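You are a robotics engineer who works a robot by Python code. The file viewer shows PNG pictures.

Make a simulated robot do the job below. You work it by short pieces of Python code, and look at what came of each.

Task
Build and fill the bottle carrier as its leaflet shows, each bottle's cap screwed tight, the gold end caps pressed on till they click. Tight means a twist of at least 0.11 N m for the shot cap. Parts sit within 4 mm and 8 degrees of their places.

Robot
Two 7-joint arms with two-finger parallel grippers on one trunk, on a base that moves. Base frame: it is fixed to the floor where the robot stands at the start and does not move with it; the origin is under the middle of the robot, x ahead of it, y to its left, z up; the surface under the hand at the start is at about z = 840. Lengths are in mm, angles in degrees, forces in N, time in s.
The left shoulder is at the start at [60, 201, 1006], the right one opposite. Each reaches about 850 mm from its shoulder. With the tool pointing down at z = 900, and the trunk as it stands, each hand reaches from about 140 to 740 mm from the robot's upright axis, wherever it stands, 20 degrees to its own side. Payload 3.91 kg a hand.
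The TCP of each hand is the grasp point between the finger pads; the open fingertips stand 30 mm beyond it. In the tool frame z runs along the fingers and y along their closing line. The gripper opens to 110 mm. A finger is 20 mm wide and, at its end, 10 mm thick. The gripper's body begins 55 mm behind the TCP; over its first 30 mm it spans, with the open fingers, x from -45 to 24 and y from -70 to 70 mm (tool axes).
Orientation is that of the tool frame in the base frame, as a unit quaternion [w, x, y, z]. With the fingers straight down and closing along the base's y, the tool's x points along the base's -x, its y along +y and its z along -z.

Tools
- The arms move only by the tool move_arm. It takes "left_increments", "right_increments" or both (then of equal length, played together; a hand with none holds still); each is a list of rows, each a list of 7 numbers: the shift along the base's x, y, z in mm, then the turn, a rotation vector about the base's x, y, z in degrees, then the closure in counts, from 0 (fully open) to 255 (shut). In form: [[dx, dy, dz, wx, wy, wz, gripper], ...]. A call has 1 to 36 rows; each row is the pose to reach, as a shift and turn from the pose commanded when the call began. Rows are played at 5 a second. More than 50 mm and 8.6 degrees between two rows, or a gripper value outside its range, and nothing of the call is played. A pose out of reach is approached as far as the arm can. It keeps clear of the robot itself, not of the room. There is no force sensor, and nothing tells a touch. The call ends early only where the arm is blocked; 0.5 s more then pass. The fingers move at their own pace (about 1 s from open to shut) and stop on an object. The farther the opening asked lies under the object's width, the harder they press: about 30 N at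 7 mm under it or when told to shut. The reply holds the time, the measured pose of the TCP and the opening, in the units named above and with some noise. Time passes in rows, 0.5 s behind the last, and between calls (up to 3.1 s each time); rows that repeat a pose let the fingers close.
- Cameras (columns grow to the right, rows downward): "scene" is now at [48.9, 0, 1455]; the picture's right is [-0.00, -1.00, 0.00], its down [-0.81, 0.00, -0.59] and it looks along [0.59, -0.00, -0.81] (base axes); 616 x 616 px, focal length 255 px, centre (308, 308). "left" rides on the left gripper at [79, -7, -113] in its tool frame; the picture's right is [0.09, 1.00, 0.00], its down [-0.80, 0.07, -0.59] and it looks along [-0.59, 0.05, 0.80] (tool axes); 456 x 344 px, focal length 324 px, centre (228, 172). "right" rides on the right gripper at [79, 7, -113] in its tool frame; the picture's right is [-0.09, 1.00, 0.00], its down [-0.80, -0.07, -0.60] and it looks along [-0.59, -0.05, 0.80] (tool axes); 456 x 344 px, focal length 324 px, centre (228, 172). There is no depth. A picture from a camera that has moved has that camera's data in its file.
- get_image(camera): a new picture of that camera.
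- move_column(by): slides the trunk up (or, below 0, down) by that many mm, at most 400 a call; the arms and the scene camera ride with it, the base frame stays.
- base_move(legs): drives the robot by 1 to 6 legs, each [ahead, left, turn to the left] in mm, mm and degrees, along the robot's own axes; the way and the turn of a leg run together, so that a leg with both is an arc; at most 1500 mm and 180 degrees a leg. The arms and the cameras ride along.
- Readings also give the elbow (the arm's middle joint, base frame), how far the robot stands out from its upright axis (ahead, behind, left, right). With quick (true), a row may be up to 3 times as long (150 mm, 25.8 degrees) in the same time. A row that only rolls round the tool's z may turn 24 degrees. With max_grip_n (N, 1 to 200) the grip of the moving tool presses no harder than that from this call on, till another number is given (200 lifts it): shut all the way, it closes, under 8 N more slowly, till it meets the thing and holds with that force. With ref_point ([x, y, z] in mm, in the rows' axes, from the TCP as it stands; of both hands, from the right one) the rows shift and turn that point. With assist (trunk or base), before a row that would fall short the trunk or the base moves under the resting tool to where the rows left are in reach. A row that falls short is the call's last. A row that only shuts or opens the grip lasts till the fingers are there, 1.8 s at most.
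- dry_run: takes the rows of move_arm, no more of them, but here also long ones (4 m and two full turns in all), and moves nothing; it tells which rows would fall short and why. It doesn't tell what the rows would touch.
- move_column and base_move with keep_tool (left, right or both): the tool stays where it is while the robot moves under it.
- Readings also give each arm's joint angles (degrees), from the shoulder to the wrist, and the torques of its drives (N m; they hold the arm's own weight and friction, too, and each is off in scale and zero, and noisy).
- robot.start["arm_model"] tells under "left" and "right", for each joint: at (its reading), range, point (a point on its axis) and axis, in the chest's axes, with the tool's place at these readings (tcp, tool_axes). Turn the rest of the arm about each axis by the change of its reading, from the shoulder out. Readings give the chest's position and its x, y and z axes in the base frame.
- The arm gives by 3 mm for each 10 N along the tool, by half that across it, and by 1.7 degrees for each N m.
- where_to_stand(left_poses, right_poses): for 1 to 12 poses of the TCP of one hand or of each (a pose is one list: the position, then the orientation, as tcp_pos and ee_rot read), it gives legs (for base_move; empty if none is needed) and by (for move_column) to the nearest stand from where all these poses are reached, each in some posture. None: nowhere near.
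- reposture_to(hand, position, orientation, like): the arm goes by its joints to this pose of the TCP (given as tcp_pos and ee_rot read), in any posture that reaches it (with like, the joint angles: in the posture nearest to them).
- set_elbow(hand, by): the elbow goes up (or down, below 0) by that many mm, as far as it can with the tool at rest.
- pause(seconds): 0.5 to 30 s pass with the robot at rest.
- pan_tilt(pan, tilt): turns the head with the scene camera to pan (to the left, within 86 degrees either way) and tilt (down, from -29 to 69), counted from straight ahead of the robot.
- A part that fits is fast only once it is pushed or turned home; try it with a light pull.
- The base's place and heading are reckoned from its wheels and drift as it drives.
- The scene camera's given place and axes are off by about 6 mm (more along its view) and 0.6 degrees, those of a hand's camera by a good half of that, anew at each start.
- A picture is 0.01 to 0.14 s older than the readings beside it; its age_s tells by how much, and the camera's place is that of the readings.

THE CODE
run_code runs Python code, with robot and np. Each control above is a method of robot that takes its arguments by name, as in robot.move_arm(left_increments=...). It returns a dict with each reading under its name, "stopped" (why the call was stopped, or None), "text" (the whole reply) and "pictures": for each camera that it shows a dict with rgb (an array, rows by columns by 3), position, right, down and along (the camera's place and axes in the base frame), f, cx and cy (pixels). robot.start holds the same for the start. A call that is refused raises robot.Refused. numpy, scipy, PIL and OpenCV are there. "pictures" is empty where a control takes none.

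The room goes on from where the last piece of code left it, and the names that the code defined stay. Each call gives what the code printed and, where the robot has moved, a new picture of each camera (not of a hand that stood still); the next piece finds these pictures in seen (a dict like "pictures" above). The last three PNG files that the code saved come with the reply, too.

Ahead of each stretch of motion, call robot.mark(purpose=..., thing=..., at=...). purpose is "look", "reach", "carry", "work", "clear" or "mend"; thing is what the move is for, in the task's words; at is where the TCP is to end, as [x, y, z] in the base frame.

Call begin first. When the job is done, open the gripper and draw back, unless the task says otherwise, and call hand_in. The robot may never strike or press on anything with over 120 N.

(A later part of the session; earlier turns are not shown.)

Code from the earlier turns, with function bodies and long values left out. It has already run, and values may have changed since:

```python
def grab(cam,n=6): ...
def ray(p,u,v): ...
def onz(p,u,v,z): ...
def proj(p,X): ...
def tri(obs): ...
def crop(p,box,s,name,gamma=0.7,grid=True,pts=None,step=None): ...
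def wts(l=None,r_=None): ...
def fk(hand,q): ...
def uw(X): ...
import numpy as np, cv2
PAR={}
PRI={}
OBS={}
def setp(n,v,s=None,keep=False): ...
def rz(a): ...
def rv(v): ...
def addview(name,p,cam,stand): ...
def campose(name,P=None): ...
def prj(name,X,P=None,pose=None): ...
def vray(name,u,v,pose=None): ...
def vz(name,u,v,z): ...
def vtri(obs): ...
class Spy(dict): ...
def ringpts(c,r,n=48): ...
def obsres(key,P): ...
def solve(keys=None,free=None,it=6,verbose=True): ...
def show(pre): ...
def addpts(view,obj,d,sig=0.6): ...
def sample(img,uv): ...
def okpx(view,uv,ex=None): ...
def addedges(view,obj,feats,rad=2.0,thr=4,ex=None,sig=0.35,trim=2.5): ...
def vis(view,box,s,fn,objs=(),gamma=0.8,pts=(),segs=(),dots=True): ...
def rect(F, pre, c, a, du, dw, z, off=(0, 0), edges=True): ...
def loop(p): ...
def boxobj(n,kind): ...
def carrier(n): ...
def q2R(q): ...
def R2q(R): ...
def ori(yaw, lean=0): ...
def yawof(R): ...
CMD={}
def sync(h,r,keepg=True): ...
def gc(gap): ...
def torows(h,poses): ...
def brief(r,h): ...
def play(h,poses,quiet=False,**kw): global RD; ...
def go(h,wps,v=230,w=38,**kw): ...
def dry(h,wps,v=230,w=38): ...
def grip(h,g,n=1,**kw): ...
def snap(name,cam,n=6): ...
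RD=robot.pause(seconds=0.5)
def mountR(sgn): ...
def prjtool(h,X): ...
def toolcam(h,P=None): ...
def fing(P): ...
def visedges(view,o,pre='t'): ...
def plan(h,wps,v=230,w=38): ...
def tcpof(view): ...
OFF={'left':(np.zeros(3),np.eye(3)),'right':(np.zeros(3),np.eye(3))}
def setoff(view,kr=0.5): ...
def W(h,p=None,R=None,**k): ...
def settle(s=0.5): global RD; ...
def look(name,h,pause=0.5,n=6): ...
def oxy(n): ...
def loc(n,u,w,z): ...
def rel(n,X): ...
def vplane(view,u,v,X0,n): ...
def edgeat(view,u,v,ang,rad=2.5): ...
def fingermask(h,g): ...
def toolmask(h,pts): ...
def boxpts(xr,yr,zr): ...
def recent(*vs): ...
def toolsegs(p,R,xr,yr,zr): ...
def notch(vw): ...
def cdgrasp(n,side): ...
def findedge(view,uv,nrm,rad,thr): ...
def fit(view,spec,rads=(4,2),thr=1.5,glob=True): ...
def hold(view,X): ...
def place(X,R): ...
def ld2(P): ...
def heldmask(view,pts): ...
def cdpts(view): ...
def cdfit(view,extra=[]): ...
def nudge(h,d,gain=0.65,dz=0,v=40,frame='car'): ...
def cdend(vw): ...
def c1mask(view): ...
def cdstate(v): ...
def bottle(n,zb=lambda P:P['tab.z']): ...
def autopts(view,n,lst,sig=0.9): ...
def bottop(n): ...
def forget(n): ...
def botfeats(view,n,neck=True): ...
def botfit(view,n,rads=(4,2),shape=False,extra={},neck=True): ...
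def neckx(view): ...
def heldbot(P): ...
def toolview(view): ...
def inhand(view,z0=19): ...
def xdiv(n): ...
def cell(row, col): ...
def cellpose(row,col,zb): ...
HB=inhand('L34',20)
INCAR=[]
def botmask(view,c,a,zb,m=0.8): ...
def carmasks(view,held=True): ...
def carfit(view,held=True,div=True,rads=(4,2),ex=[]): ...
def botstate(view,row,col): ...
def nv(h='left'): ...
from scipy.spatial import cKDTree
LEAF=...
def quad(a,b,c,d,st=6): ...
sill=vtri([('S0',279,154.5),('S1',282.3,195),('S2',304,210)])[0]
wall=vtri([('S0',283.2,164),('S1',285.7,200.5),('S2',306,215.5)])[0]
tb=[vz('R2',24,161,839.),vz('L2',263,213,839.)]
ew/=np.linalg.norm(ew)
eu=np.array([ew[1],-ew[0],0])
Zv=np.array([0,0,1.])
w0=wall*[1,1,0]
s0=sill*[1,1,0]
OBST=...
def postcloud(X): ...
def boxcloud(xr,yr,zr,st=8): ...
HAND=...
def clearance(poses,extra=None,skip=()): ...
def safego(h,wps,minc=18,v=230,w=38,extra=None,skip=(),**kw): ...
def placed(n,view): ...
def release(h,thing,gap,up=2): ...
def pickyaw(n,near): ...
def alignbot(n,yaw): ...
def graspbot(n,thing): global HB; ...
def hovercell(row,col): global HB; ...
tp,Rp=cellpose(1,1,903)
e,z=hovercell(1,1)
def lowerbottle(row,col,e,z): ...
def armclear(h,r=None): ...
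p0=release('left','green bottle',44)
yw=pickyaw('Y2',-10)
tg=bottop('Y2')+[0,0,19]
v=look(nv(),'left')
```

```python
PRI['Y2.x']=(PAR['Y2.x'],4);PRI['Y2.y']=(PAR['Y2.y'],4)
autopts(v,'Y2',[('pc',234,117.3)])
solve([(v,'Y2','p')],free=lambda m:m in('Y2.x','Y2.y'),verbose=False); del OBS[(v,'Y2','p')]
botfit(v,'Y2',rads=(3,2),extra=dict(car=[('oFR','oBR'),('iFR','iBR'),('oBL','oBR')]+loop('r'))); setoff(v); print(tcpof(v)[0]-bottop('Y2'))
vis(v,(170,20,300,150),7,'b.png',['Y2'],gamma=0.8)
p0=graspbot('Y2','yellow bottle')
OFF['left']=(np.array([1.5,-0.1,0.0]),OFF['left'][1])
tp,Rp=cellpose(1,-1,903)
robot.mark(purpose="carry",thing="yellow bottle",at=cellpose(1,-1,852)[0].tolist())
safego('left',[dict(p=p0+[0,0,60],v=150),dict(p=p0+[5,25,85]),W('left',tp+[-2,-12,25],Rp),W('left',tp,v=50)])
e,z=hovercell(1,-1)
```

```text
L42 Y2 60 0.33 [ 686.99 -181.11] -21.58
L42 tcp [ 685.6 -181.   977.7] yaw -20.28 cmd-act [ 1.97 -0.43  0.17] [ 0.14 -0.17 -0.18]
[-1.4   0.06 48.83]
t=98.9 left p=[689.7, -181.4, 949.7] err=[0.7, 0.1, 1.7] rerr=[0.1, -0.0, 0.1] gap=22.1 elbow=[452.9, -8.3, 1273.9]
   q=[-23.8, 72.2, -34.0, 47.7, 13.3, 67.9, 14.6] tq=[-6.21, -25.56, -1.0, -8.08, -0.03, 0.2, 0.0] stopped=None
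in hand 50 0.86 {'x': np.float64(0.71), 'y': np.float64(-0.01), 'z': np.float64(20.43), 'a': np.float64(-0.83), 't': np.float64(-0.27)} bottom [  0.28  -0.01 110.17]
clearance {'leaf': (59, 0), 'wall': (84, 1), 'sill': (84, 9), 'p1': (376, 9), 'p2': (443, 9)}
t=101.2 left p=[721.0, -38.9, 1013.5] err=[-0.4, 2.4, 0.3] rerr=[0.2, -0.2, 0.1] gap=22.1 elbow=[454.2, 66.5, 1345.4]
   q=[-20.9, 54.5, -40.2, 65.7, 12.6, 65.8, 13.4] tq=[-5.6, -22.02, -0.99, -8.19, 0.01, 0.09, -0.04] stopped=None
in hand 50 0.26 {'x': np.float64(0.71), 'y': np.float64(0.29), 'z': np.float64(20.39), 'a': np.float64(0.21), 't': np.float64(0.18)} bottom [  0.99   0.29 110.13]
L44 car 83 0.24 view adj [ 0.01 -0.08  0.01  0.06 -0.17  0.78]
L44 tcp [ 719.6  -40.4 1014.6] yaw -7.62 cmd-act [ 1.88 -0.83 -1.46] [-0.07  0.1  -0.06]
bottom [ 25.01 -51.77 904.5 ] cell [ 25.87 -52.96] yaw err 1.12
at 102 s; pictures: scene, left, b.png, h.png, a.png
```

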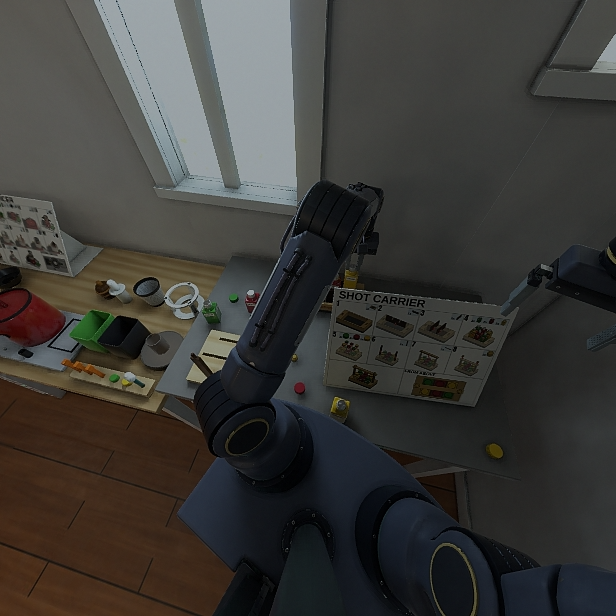

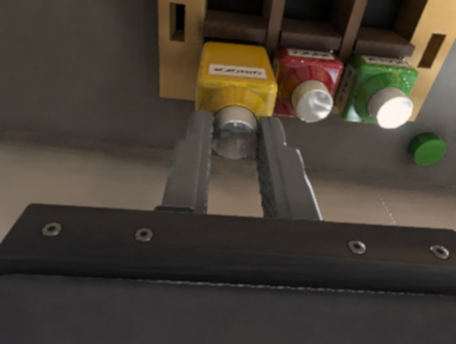

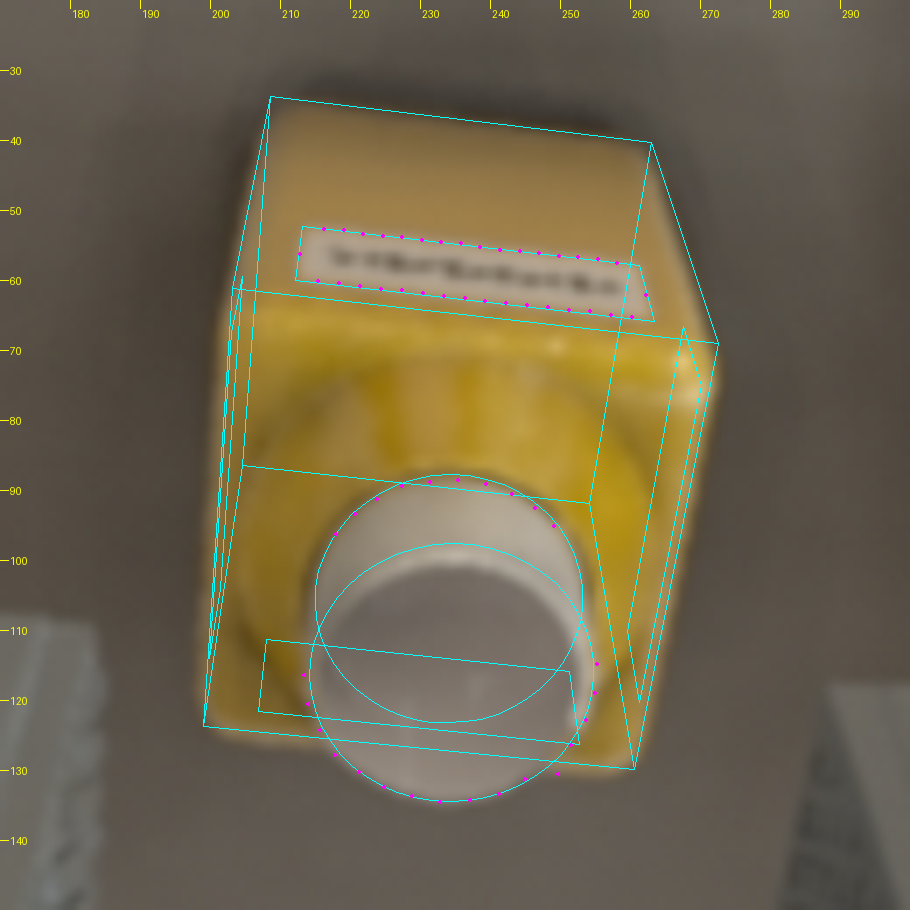

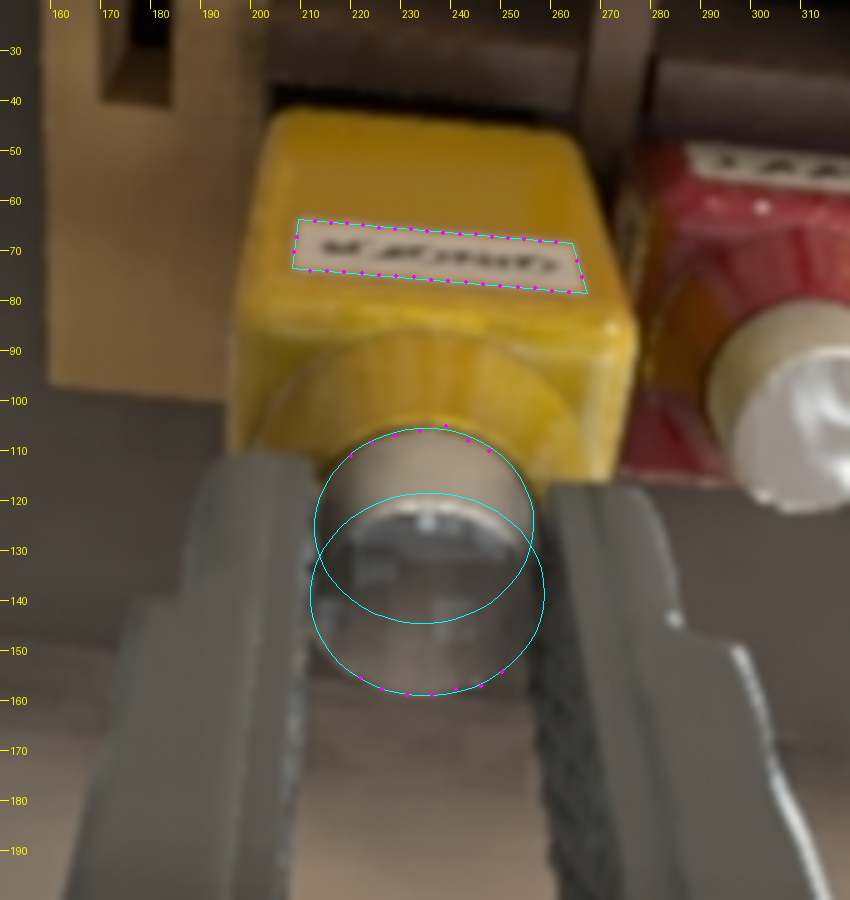

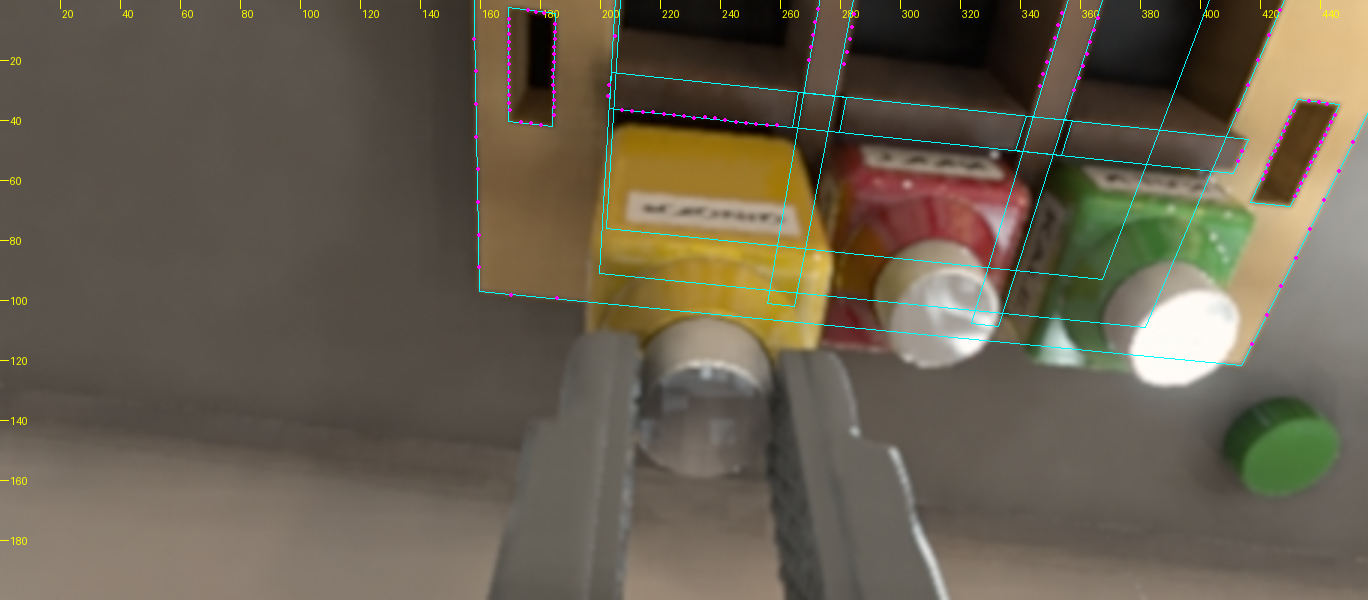

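```python
wp=nudge('left',(0.5,-0.6),gain=1,dz=899.5-z,v=15); wp[0]['R']=rz(-1.0)@CMD['left']['R']
go('left',wp,quiet=True)
v=look(nv(),'left'); carfit(v,div=False); e,z=botstate(v,1,-1)
if np.abs(e).max()<0.9:
    v=lowerbottle(1,-1,e*0.7,z)
```

```text
L45 car 81 0.22 view adj [-0.01  0.   -0.   -0.18  0.28 -0.17]
L45 tcp [ 720.5  -42.3 1008.6] yaw -8.43 cmd-act [ 1.35  0.4  -0.4 ] [-0.09  0.11 -0.25]
bottom [ 26.23 -53.47 898.44] cell [ 25.87 -52.96] yaw err 0.31
L46 car 69 0.26 view adj [ 0.02  0.04  0.06  0.8   0.09 -0.5 ]
L46 tcp [719.7 -41.7 990.8] yaw -8.47 cmd-act [ 2.04  0.03 -1.04] [-0.14  0.14 -0.21]
bottom [ 25.37 -52.85 880.64] cell [ 25.87 -52.96] yaw err 0.27
t=106.0 left p=[720.7, -40.3, 964.3] err=[-1.3, 1.4, 4.7] rerr=[0.2, -0.2, 0.2] gap=22.1 elbow=[464.1, 50.4, 1327.6]
   q=[-19.0, 59.0, -39.4, 67.3, 14.8, 59.8, 11.4] tq=[-4.78, -16.49, -0.03, -5.35, 0.18, -0.15, 0.04] stopped=None
L47 car 54 0.16 view adj [-0.03 -0.01 -0.01 -0.28  0.4   0.31]
L47 tcp [719.  -41.1 963.3] yaw -8.52 cmd-act [ 2.98 -0.65 -3.71] [-0.08  0.21 -0.16]
bottom [ 24.73 -52.47 853.17] cell [ 25.87 -52.96] yaw err 0.23
at 106 s; pictures: scene, left
```

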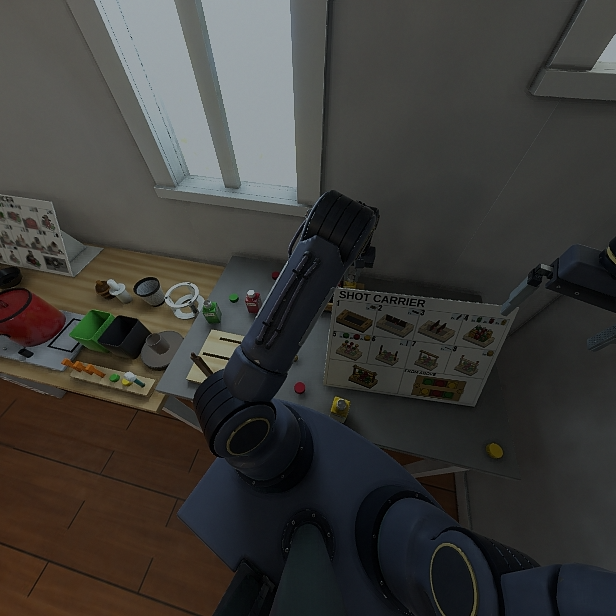

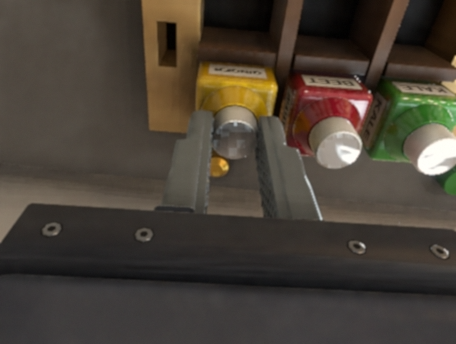

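```python
placed('Y2',v)
p0=release('left','yellow bottle',44)
yw=pickyaw('G2',0); alignbot('G2',yw); tg=bottop('G2')+[0,0,19]
OFF['left']=(np.array([1.8,0,0.0]),rv([0,0,0]))
robot.mark(purpose="reach",thing="green bottle",at=tg.tolist())
safego('left',[dict(p=p0+[0,0,35],v=150),dict(p=p0+[-3,30,55],g=gc(50)),dict(p=[690,150,1015]),W('left',tg+[0,0,55],ori(yw)),W('left',tg+[0,0,25],v=70)])
v=look(nv(),'left'); botfit(v,'G2'); setoff(v); print(tcpof(v)[0]-bottop('G2'))
vis(v,(130,0,330,200),5,'a.png',['G2'],gamma=0.9)
```

```text
clearance {'leaf': (56, 3), 'wall': (87, 0), 'sill': (72, 2), 'p1': (174, 15), 'p2': (126, 15)}
t=111.0 left p=[611.4, 419.3, 972.4] err=[-3.2, -0.3, -0.4] rerr=[0.0, 0.0, 0.1] gap=49.9 elbow=[439.0, 276.3, 1397.1]
   q=[20.4, 26.1, -48.3, 98.9, 14.3, 45.4, -35.4] tq=[-3.2, -15.5, -1.24, -5.54, -0.1, 0.07, 0.01] stopped=None
L48 G2 61 0.33 [613.57 420.36] 5.7
L48 tcp [611.9 419.2 972.5] yaw 4.9 cmd-act [2.72 0.4  0.35] [0.05 0.14 0.05]
[-1.71 -1.13 43.65]
at 112 s; pictures: scene, left, a.png
```

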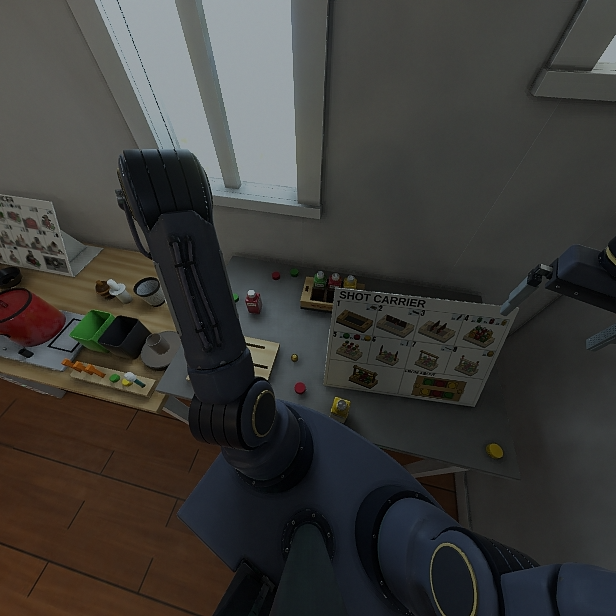

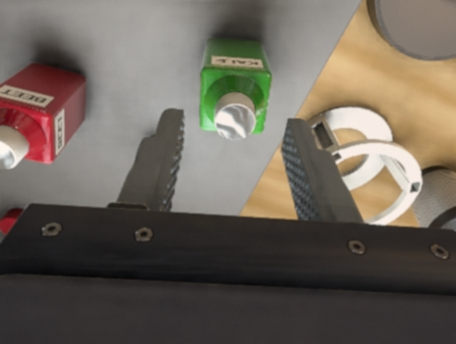

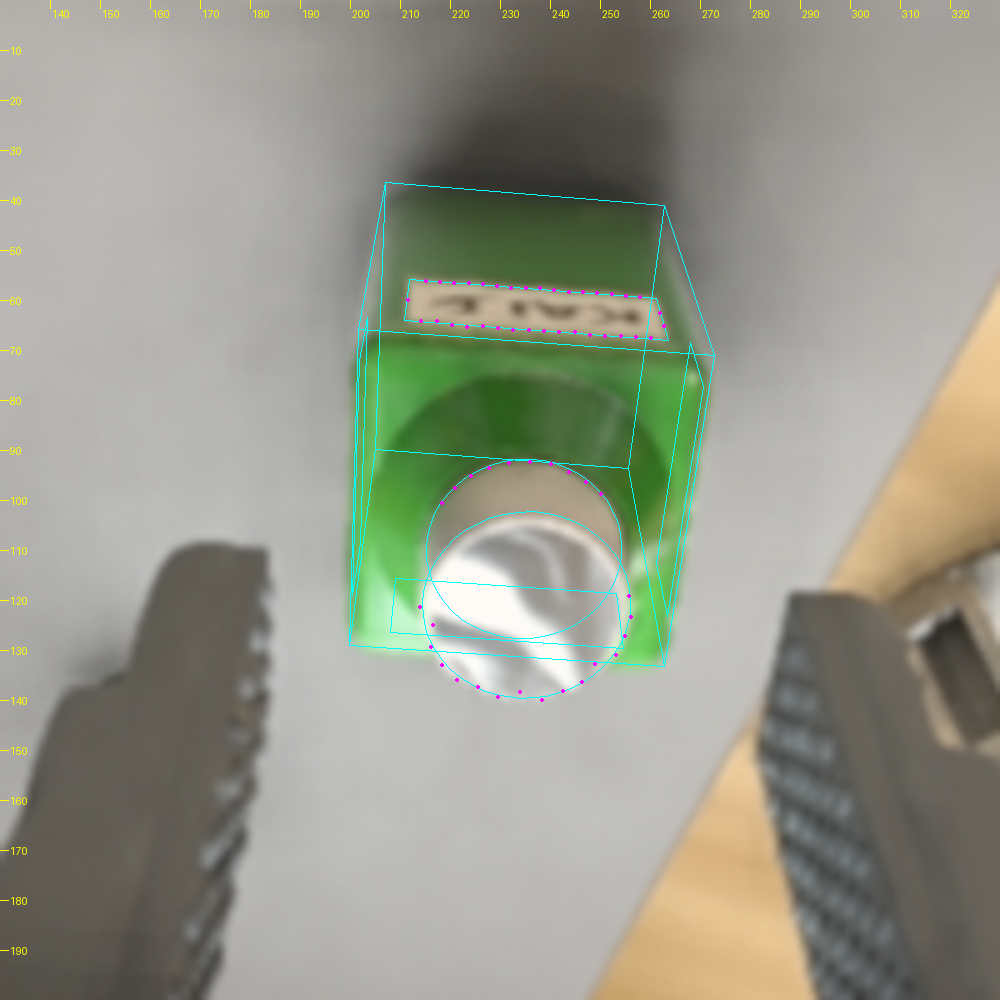

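```python
OFF['left']=(np.array([2.2,0.2,0.2]),OFF['left'][1])
p0=graspbot('G2','green bottle')
OFF['left']=(np.array([1.6,0.1,-0.3]),rv([0,0,0]))
tp,Rp=cellpose(-1,-1,900)
robot.mark(purpose="carry",thing="green bottle",at=cellpose(-1,-1,852)[0].tolist())
safego('left',[dict(p=p0+[0,0,70],v=170),dict(p=p0+[10,-40,110]),W('left',tp+[8,70,55],Rp),W('left',tp+[0,0,40],v=150),W('left',tp+[0,0,10],v=80),W('left',tp,v=25)])
e,z=hovercell(-1,-1)
```

```text
t=113.9 left p=[613.4, 422.6, 947.6] err=[-2.4, 2.0, -0.4] rerr=[-0.0, 0.3, 0.4] gap=22.0 elbow=[456.2, 281.6, 1385.9]
   q=[23.7, 29.6, -45.9, 98.7, 17.1, 42.6, -36.6] tq=[-3.02, -16.43, -1.27, -5.26, -0.08, 0.17, 0.0] stopped=None
in hand 50 0.23 {'x': np.float64(0.28), 'y': np.float64(0.11), 'z': np.float64(18.96), 'a': np.float64(-0.08), 't': np.float64(-0.07)} bottom [  0.17   0.11 108.7 ]
clearance {'leaf': (26, 18), 'wall': (139, 14), 'sill': (116, 11), 'p1': (170, 0), 'p2': (120, 0)}
t=118.6 left p=[669.0, -34.0, 1009.9] err=[-0.9, -0.6, 1.5] rerr=[0.2, -0.1, 0.2] gap=22.0 elbow=[424.5, 75.7, 1379.8]
   q=[-25.9, 48.5, -38.5, 79.5, 8.8, 58.5, 16.0] tq=[-5.3, -20.26, -0.9, -7.38, -0.07, 0.05, -0.03] stopped=None
in hand 48 0.21 {'x': np.float64(0.21), 'y': np.float64(0.17), 'z': np.float64(19.0), 'a': np.float64(0.06), 't': np.float64(-0.04)} bottom [  0.15   0.17 108.74]
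L50 car 118 0.26 view adj [-0.01  0.03  0.    0.87 -0.08  0.16]
L50 tcp [ 670.   -33.9 1008.9] yaw -8.39 cmd-act [-0.11  0.52 -0.5 ] [-0.17  0.13 -0.06]
bottom [-24.24 -52.63 900.16] cell [-26.2 -52.8] yaw err 0.21
at 119 s; pictures: scene, left, h.png, a.png
```

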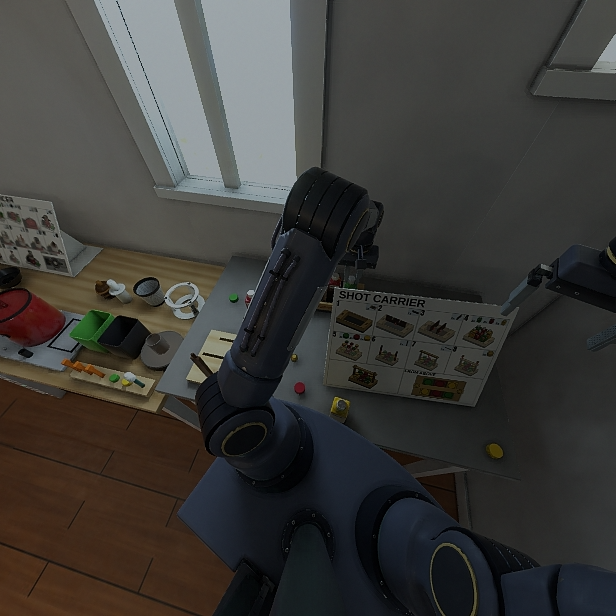

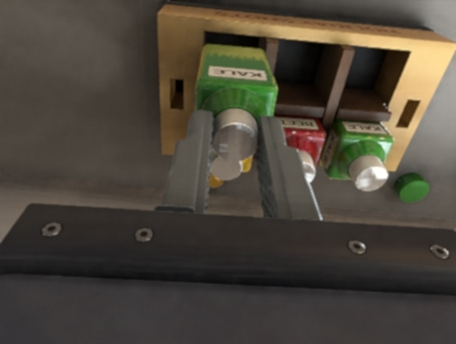

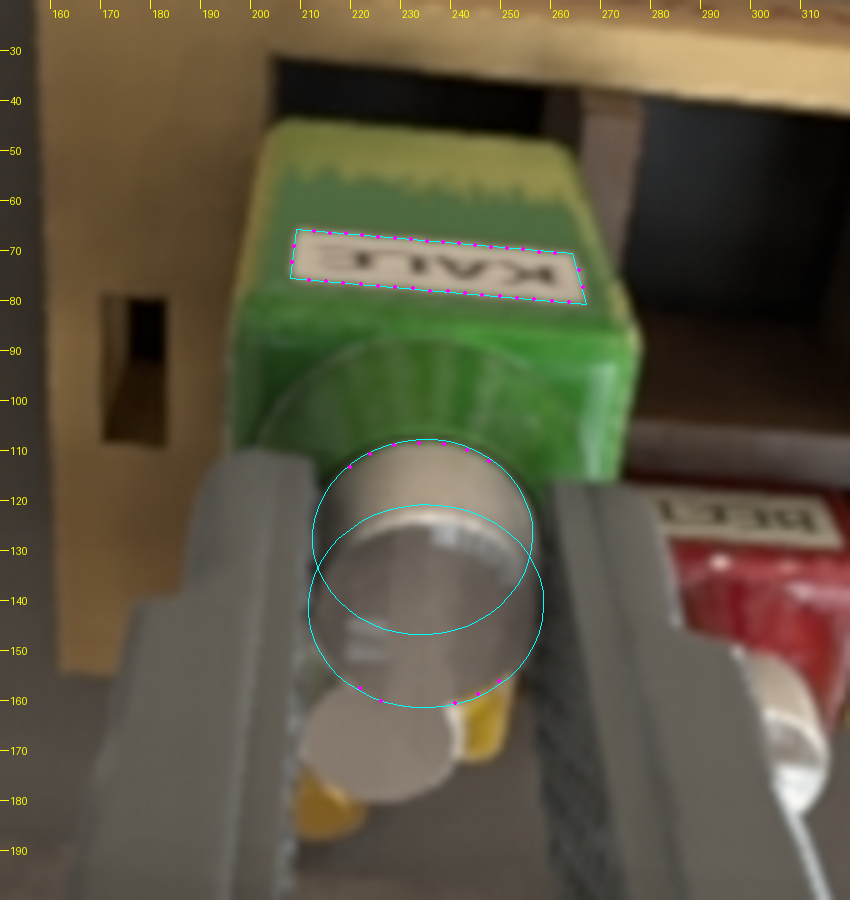

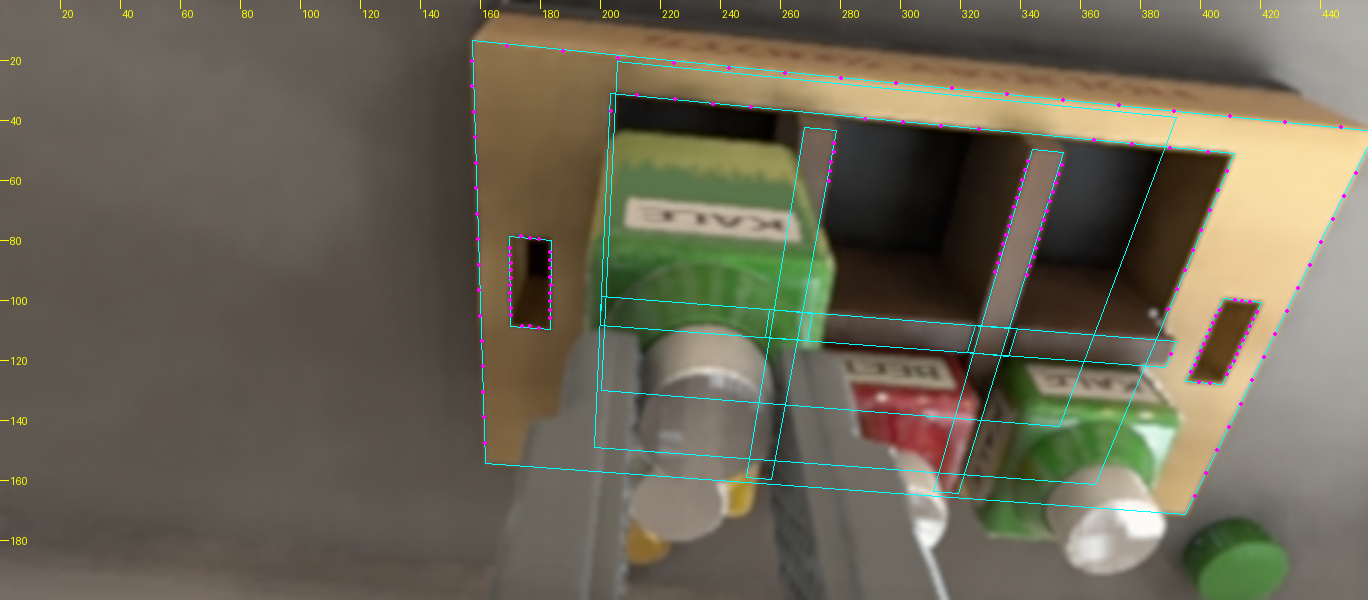

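```python
def fixcell(row,col,e,z,tol=0.9):
    for i in range(3):
        if np.abs(e).max()<tol: break
        go('left',nudge('left',e,gain=0.6,dz=min(0,898.8-z),v=10),quiet=True)
        v=look(nv(),'left'); carfit(v,div=False); e,z=botstate(v,row,col)
    assert np.abs(e).max()<tol+0.3
    return e,z
e,z=fixcell(-1,-1,e,z)
v=lowerbottle(-1,-1,e*0.7,z)
```

```text
L51 car 117 0.25 view adj [ 0.08 -0.02  0.01  0.43 -0.85 -0.28]
L51 tcp [ 667.   -32.8 1008.2] yaw -8.39 cmd-act [ 1.8  -0.54 -1.16] [-0.18  0.14 -0.06]
bottom [-27.43 -51.94 899.46] cell [-26.2 -52.8] yaw err 0.2
L52 car 117 0.26 view adj [ 0.   -0.    0.01  0.71 -0.03 -0.  ]
L52 tcp [ 667.6  -33.1 1006.8] yaw -8.41 cmd-act [ 1.82 -0.79 -0.46] [-0.15  0.19 -0.03]
bottom [-26.65 -52.25 898.1 ] cell [-26.2 -52.8] yaw err 0.18
L53 car 111 0.25 view adj [-0.09 -0.05 -0.03 -0.4   1.18 -0.54]
L53 tcp [667.9 -34.5 988.2] yaw -8.43 cmd-act [1.7  0.29 0.09] [-0.25  0.2  -0.02]
bottom [-26.16 -53.39 879.45] cell [-26.2 -52.8] yaw err 0.16
t=124.5 left p=[668.9, -32.4, 961.6] err=[-0.7, 1.5, 2.3] rerr=[0.2, -0.0, 0.2] gap=22.0 elbow=[439.6, 60.5, 1356.7]
   q=[-23.5, 52.8, -37.3, 81.5, 11.0, 52.2, 14.5] tq=[-4.88, -18.38, -0.91, -6.57, -0.11, 0.04, 0.03] stopped=None
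L54 car 103 0.26 view adj [-0.02 -0.09 -0.02 -0.61  0.4  -0.86]
L54 tcp [667.5 -33.4 960.9] yaw -8.41 cmd-act [ 2.11 -0.54 -1.6 ] [-0.13  0.01 -0.04]
bottom [-27.02 -52.61 852.19] cell [-26.2 -52.8] yaw err 0.18
at 125 s; pictures: scene, left
```

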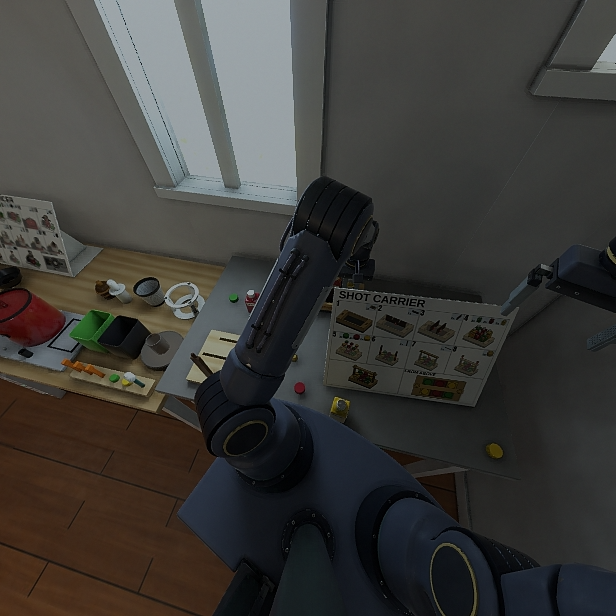

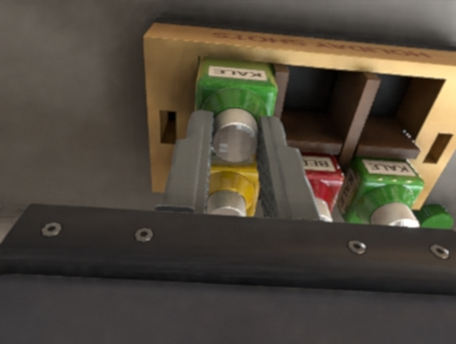

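```python
placed('G2',v)
p0=release('left','green bottle',44)
yw=pickyaw('R2b',0); alignbot('R2b',yw); tg=bottop('R2b')+[0,0,19]
OFF['left']=(np.array([1.8,0,0.0]),rv([0,0,0]))
robot.mark(purpose="reach",thing="red bottle",at=tg.tolist())
safego('left',[dict(p=p0+[0,0,35],v=150),dict(p=p0+[8,30,50],g=gc(50)),dict(p=[680,150,1010]),W('left',tg+[0,0,50],ori(yw)),W('left',tg+[0,0,25],v=70)])
v=look(nv(),'left'); botfit(v,'R2b'); setoff(v); d=tcpof(v)[0]-bottop('R2b'); print(d)
vis(v,(130,0,330,200),5,'b.png',['R2b'],gamma=0.9)
r=obsres((v,'R2b','e'),PAR); assert len(r)>50 and np.median(np.abs(r))<0.5
OFF['left']=((OFF['left'][0]+[1.8,0.2,0])/2,OFF['left'][1])
p0=graspbot('R2b','red bottle')
OFF['left']=(np.array([1.3,0.1,-0.3]),rv([0,0,0]))
tp,Rp=cellpose(-1,0,900)
robot.mark(purpose="carry",thing="red bottle",at=cellpose(-1,0,852)[0].tolist())
safego('left',[dict(p=p0+[0,0,60],v=170),dict(p=p0+[5,-35,100]),W('left',tp+[5,60,50],Rp),W('left',tp+[0,0,40],v=150),W('left',tp+[0,0,10],v=80),W('left',tp,v=25)])
e,z=hovercell(-1,0)
```

```text
clearance {'leaf': (25, 3), 'wall': (139, 1), 'sill': (110, 2), 'p1': (178, 11), 'p2': (172, 11)}
t=128.3 left p=[658.7, 288.0, 973.1] err=[-1.1, 1.0, 0.3] rerr=[0.2, 0.2, -0.1] gap=50.0 elbow=[446.9, 227.9, 1400.1]
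   q=[4.7, 30.0, -43.6, 98.8, 7.4, 44.9, -21.9] tq=[-3.95, -14.92, -0.66, -5.85, -0.06, 0.15, 0.02] stopped=None
L55 R2b 59 0.24 [656.34 287.53] -6.3
L55 tcp [657.1 286.9 971.8] yaw -6.3 cmd-act [2.68 0.16 1.08] [-0.15 -0.18  0.1 ]
[ 0.76 -0.66 42.92]
t=131.5 left p=[658.5, 288.2, 950.4] err=[-0.1, 0.5, 2.0] rerr=[-0.2, 0.1, -0.1] gap=22.2 elbow=[457.7, 226.2, 1390.0]
   q=[7.7, 32.4, -41.4, 99.4, 9.4, 41.5, -23.7] tq=[-3.89, -15.83, -0.59, -5.32, 0.02, 0.06, -0.04] stopped=None
in hand 50 0.18 {'x': np.float64(-0.47), 'y': np.float64(0.02), 'z': np.float64(21.03), 'a': np.float64(0.27), 't': np.float64(0.37)} bottom [  0.11   0.02 110.77]
clearance {'leaf': (27, 14), 'wall': (142, 10), 'sill': (111, 14), 'p1': (172, 0), 'p2': (165, 0)}
t=135.1 left p=[675.0, 20.0, 1011.7] err=[-2.1, 2.0, 1.2] rerr=[0.1, 0.2, 0.3] gap=22.2 elbow=[429.6, 107.5, 1388.5]
   q=[-22.1, 43.7, -38.8, 84.3, 6.8, 56.6, 11.1] tq=[-5.14, -18.79, -0.77, -7.42, -0.05, 0.15, -0.01] stopped=None
in hand 50 0.21 {'x': np.float64(-0.46), 'y': np.float64(0.07), 'z': np.float64(21.0), 'a': np.float64(0.38), 't': np.float64(0.3)} bottom [  0.02   0.07 110.74]
L57 car 112 0.25 view adj [ 0.03  0.   -0.02  0.48 -0.57 -0.06]
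L57 tcp [ 674.8   17.7 1011.1] yaw -8.59 cmd-act [ 2.31  0.29 -0.59] [-0.19 -0.18 -0.22]
bottom [-27.66  -1.04 900.32] cell [-26.39  -0.98] yaw err 0.32
at 136 s; pictures: scene, left, b.png, h.png, a.png
```

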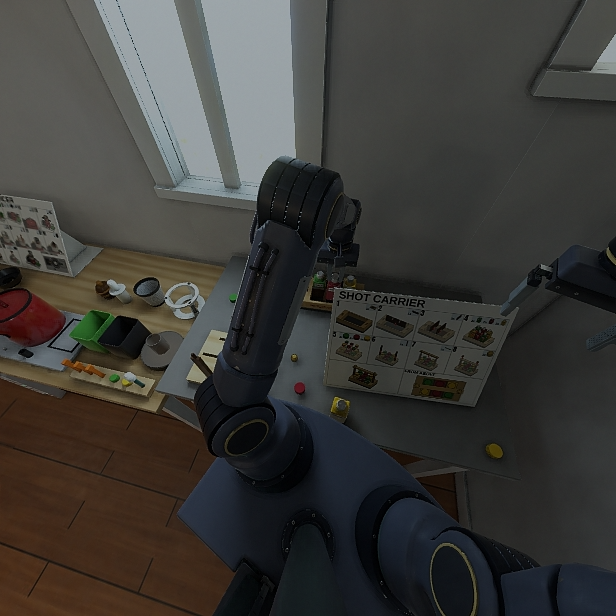

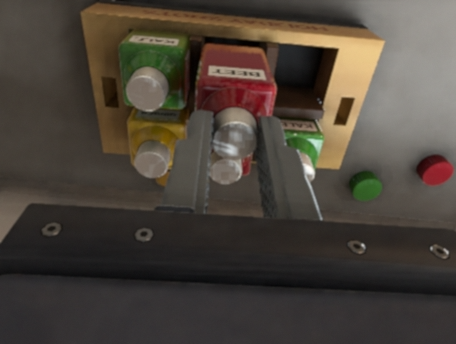

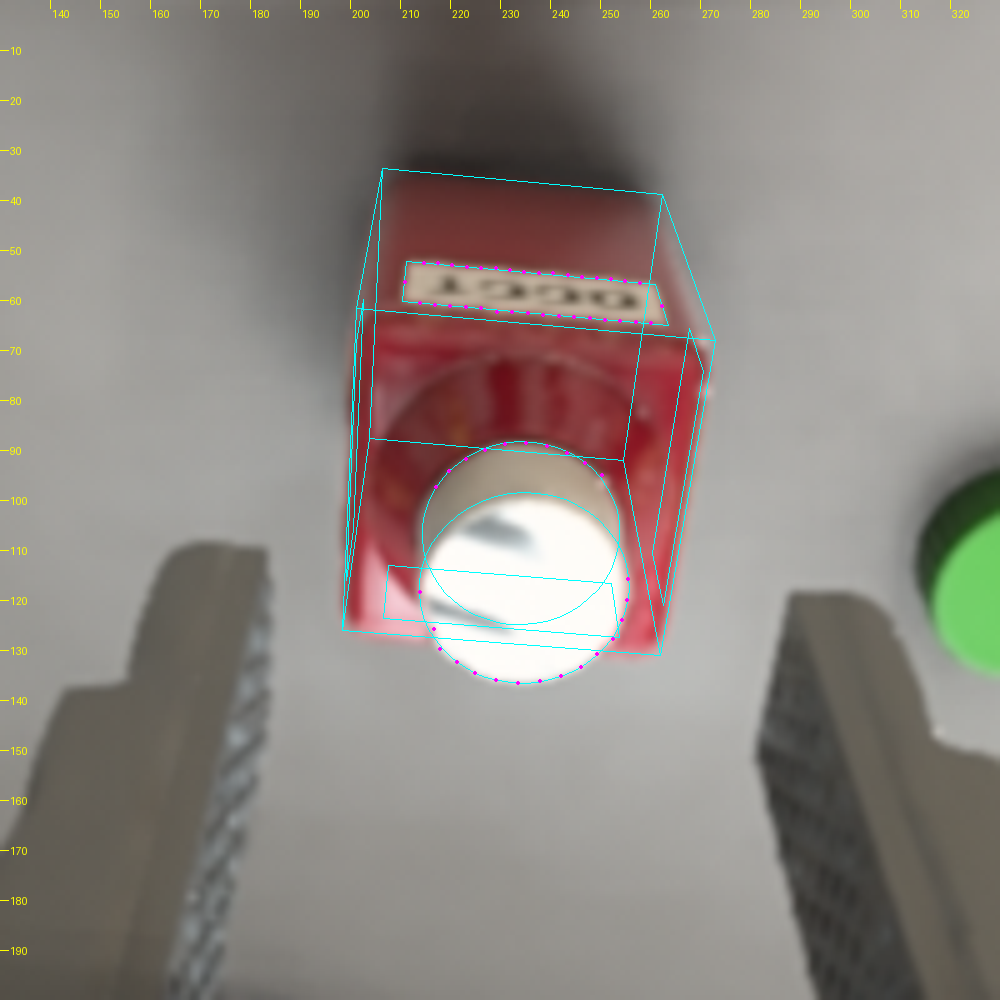

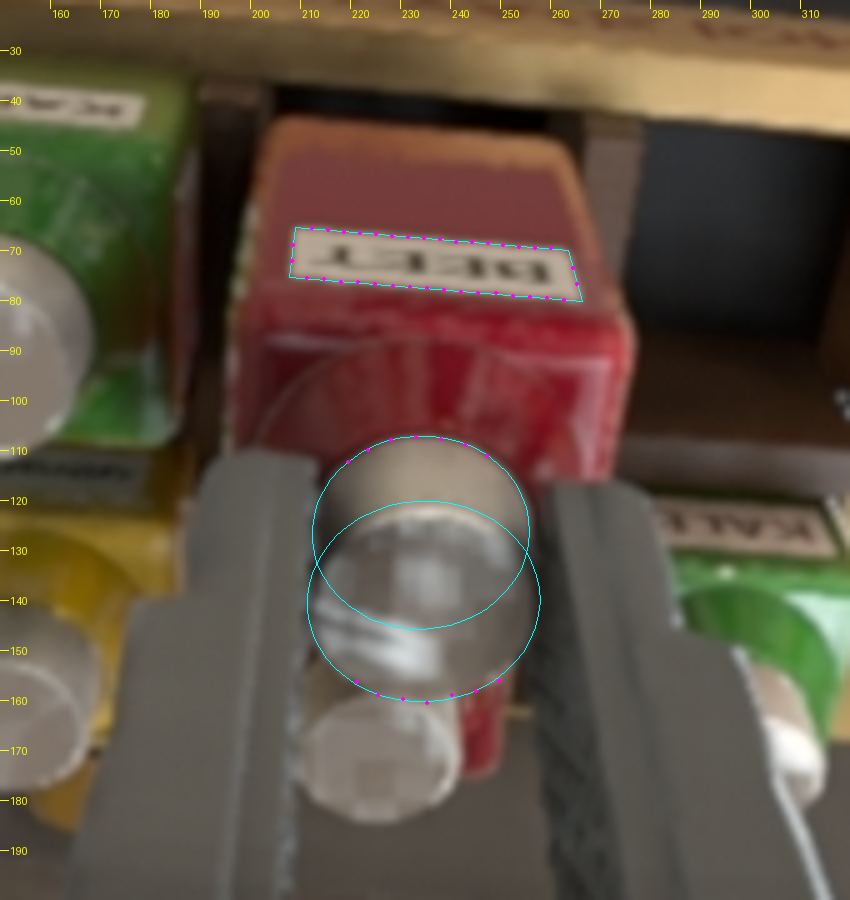

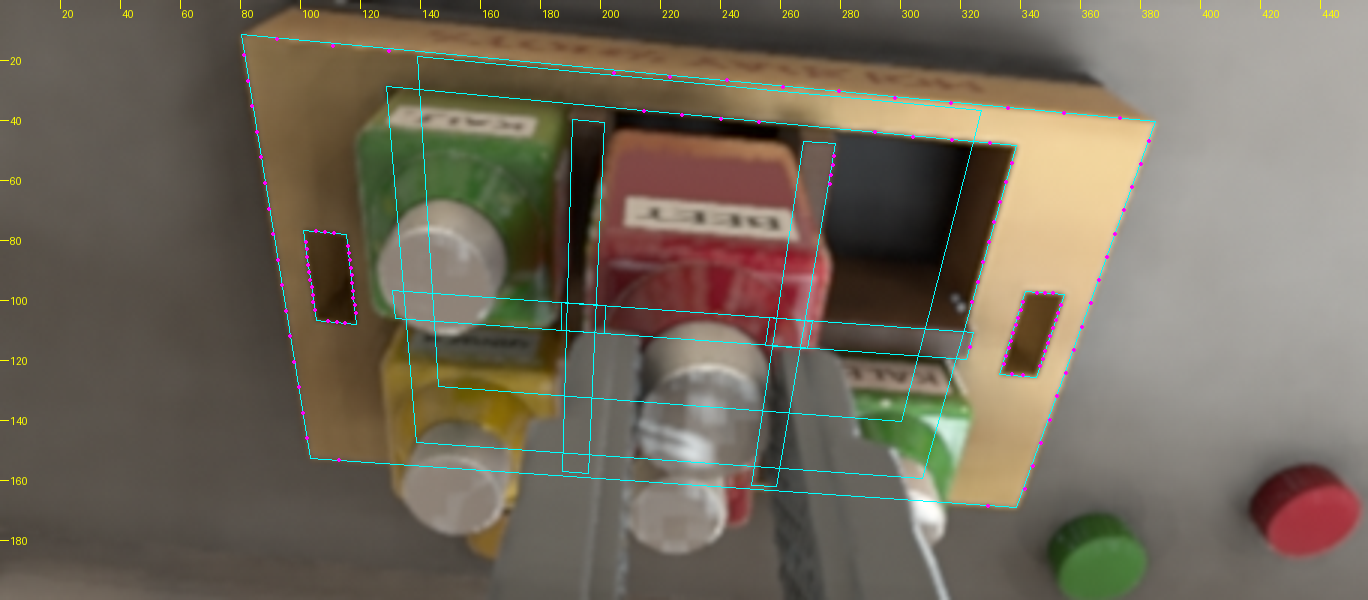

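```python
v=lowerbottle(-1,0,e,z); placed('R2b',v)
p0=release('left','red bottle',44)
yw=pickyaw('Y1',-10); alignbot('Y1',yw); tg=bottop('Y1')+[0,0,19]
OFF['left']=(np.array([1.5,0,0.0]),rv([0,0,0]))
robot.mark(purpose="reach",thing="yellow bottle",at=tg.tolist())
safego('left',[dict(p=p0+[0,0,35],v=150),dict(p=p0+[0,40,55],g=gc(50)),dict(p=[630,145,1030]),dict(p=[470,150,1035],R=ori(yw)),dict(p=[380,95,1030]),W('left',tg+[0,0,65]),W('left',tg+[0,0,30],v=70)])
armclear('left')
v=look(nv(),'left'); vis(v,(0,0,456,220),3,'a.png',['Y1'],gamma=0.8)
```

```text
L58 car 112 0.16 view adj [ 0.01 -0.05 -0.03 -0.42 -0.43  0.97]
L58 tcp [676.6  17.5 990.8] yaw -8.61 cmd-act [ 1.42  0.47 -0.67] [-0.09 -0.17 -0.19]
bottom [-25.83  -1.22 880.08] cell [-26.39  -0.98] yaw err 0.3
t=138.7 left p=[675.2, 18.2, 964.1] err=[-2.5, 0.1, 3.5] rerr=[0.2, 0.1, 0.3] gap=22.2 elbow=[446.6, 94.9, 1369.9]
   q=[-19.0, 48.1, -36.7, 85.9, 8.3, 50.1, 10.0] tq=[-4.72, -18.3, -0.82, -5.18, -0.09, 0.11, -0.04] stopped=None
L59 car 104 0.22 view adj [ 0.01 -0.02  0.    0.3  -0.4   0.44]
L59 tcp [675.1  17.8 963.6] yaw -8.55 cmd-act [ 2.63  0.29 -3.02] [-0.2  -0.08 -0.26]
bottom [-27.19  -0.86 852.85] cell [-26.39  -0.98] yaw err 0.36
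clearance {'leaf': (26, 1), 'wall': (142, 0), 'sill': (110, 0), 'p1': (127, 9), 'p2': (191, 8)}
t=143.4 left p=[310.6, 11.2, 979.3] err=[-2.5, 2.3, 1.5] rerr=[-0.0, -0.2, 0.2] gap=50.0 elbow=[281.5, 156.3, 1459.3]
   q=[-66.1, 28.1, -25.7, 140.5, -7.0, 27.4, 61.9] tq=[-2.43, -8.09, 0.14, -3.36, 0.02, 0.04, 0.03] stopped=None
arm axis to leaflet: upper 322.0 fore 235.0
at 144 s; pictures: scene, left, a.png
```

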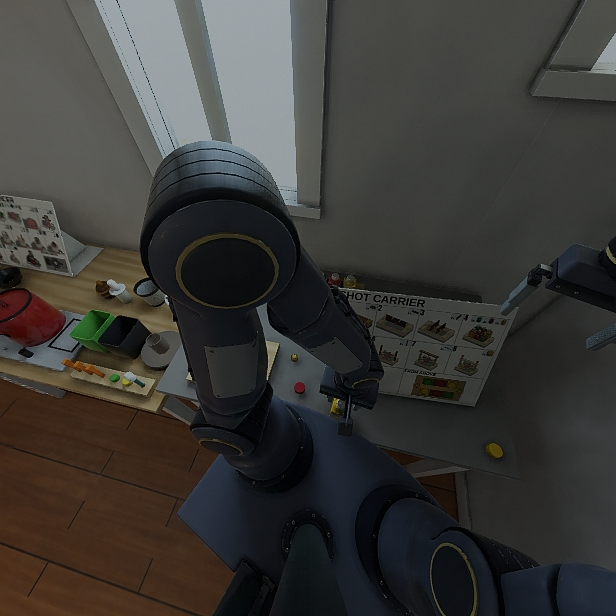

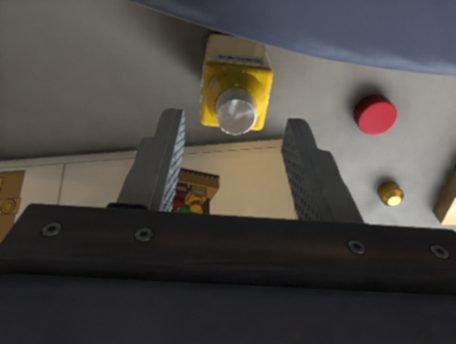

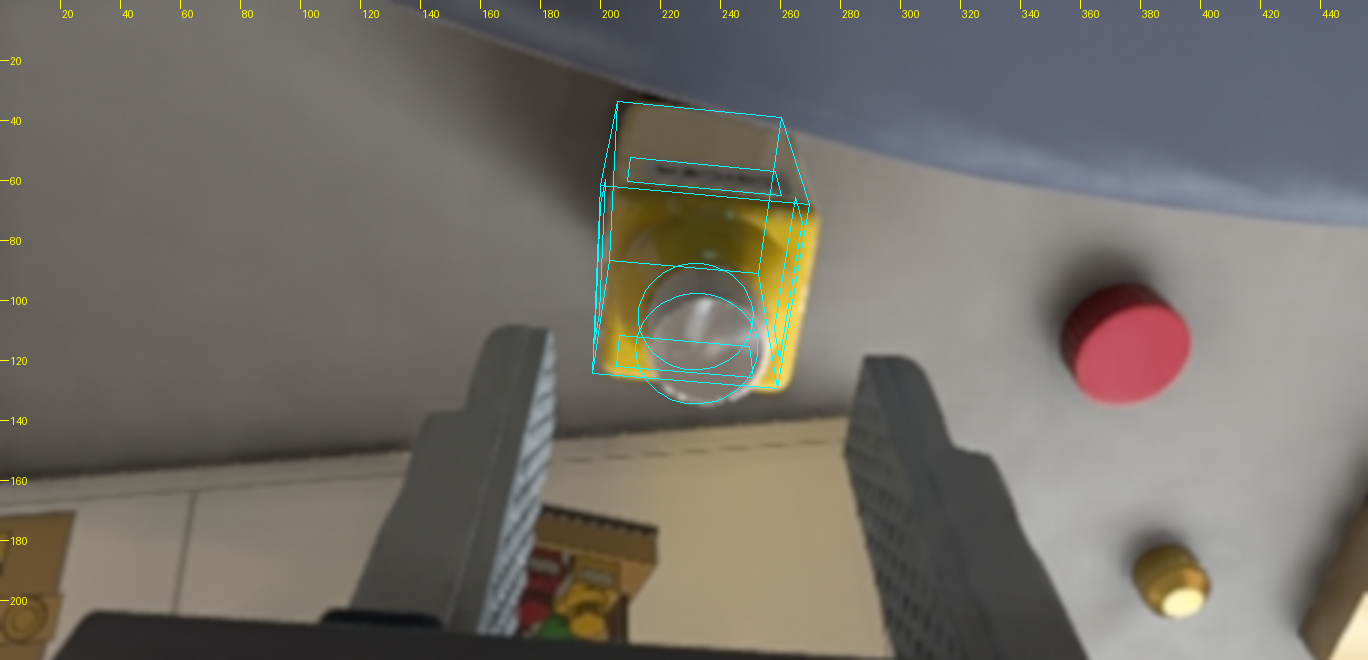

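```python
PRI['Y1.x']=(PAR['Y1.x'],4);PRI['Y1.y']=(PAR['Y1.y'],4)
autopts(v,'Y1',[('pc',236,117)])
solve([(v,'Y1','p')],free=lambda m:m in('Y1.x','Y1.y'),verbose=False); del OBS[(v,'Y1','p')]
for rad in(3,2):
    addedges(v,'Y1',[['top',-100,100],['nb',120,240],('tFL','tBL'),('tFR','tBR'),[('tBL','tBR'),0.03,0.2],[('tBL','tBR'),0.8,0.97]],rad=rad,thr=2)
    solve([(v,'Y1','e')],free=lambda m:m.startswith('Y1.') or m.startswith(f'v.{v}.'),verbose=False)
show('Y1'); setoff(v); print(tcpof(v)[0]-bottop('Y1'))
vis(v,(170,20,300,150),7,'b.png',['Y1'],gamma=0.6)
```

```text
Y1.x=311.39(0.79) Y1.y=11.11(0.77) Y1.a=-17.12(0.42)
L60 tcp [310.    9.9 976. ] yaw -17.15 cmd-act [ 3.04 -0.98  1.8 ] [ 0.06  0.07 -0.15]
[-1.37 -1.21 47.2 ]
at 144 s; pictures: b.png
```

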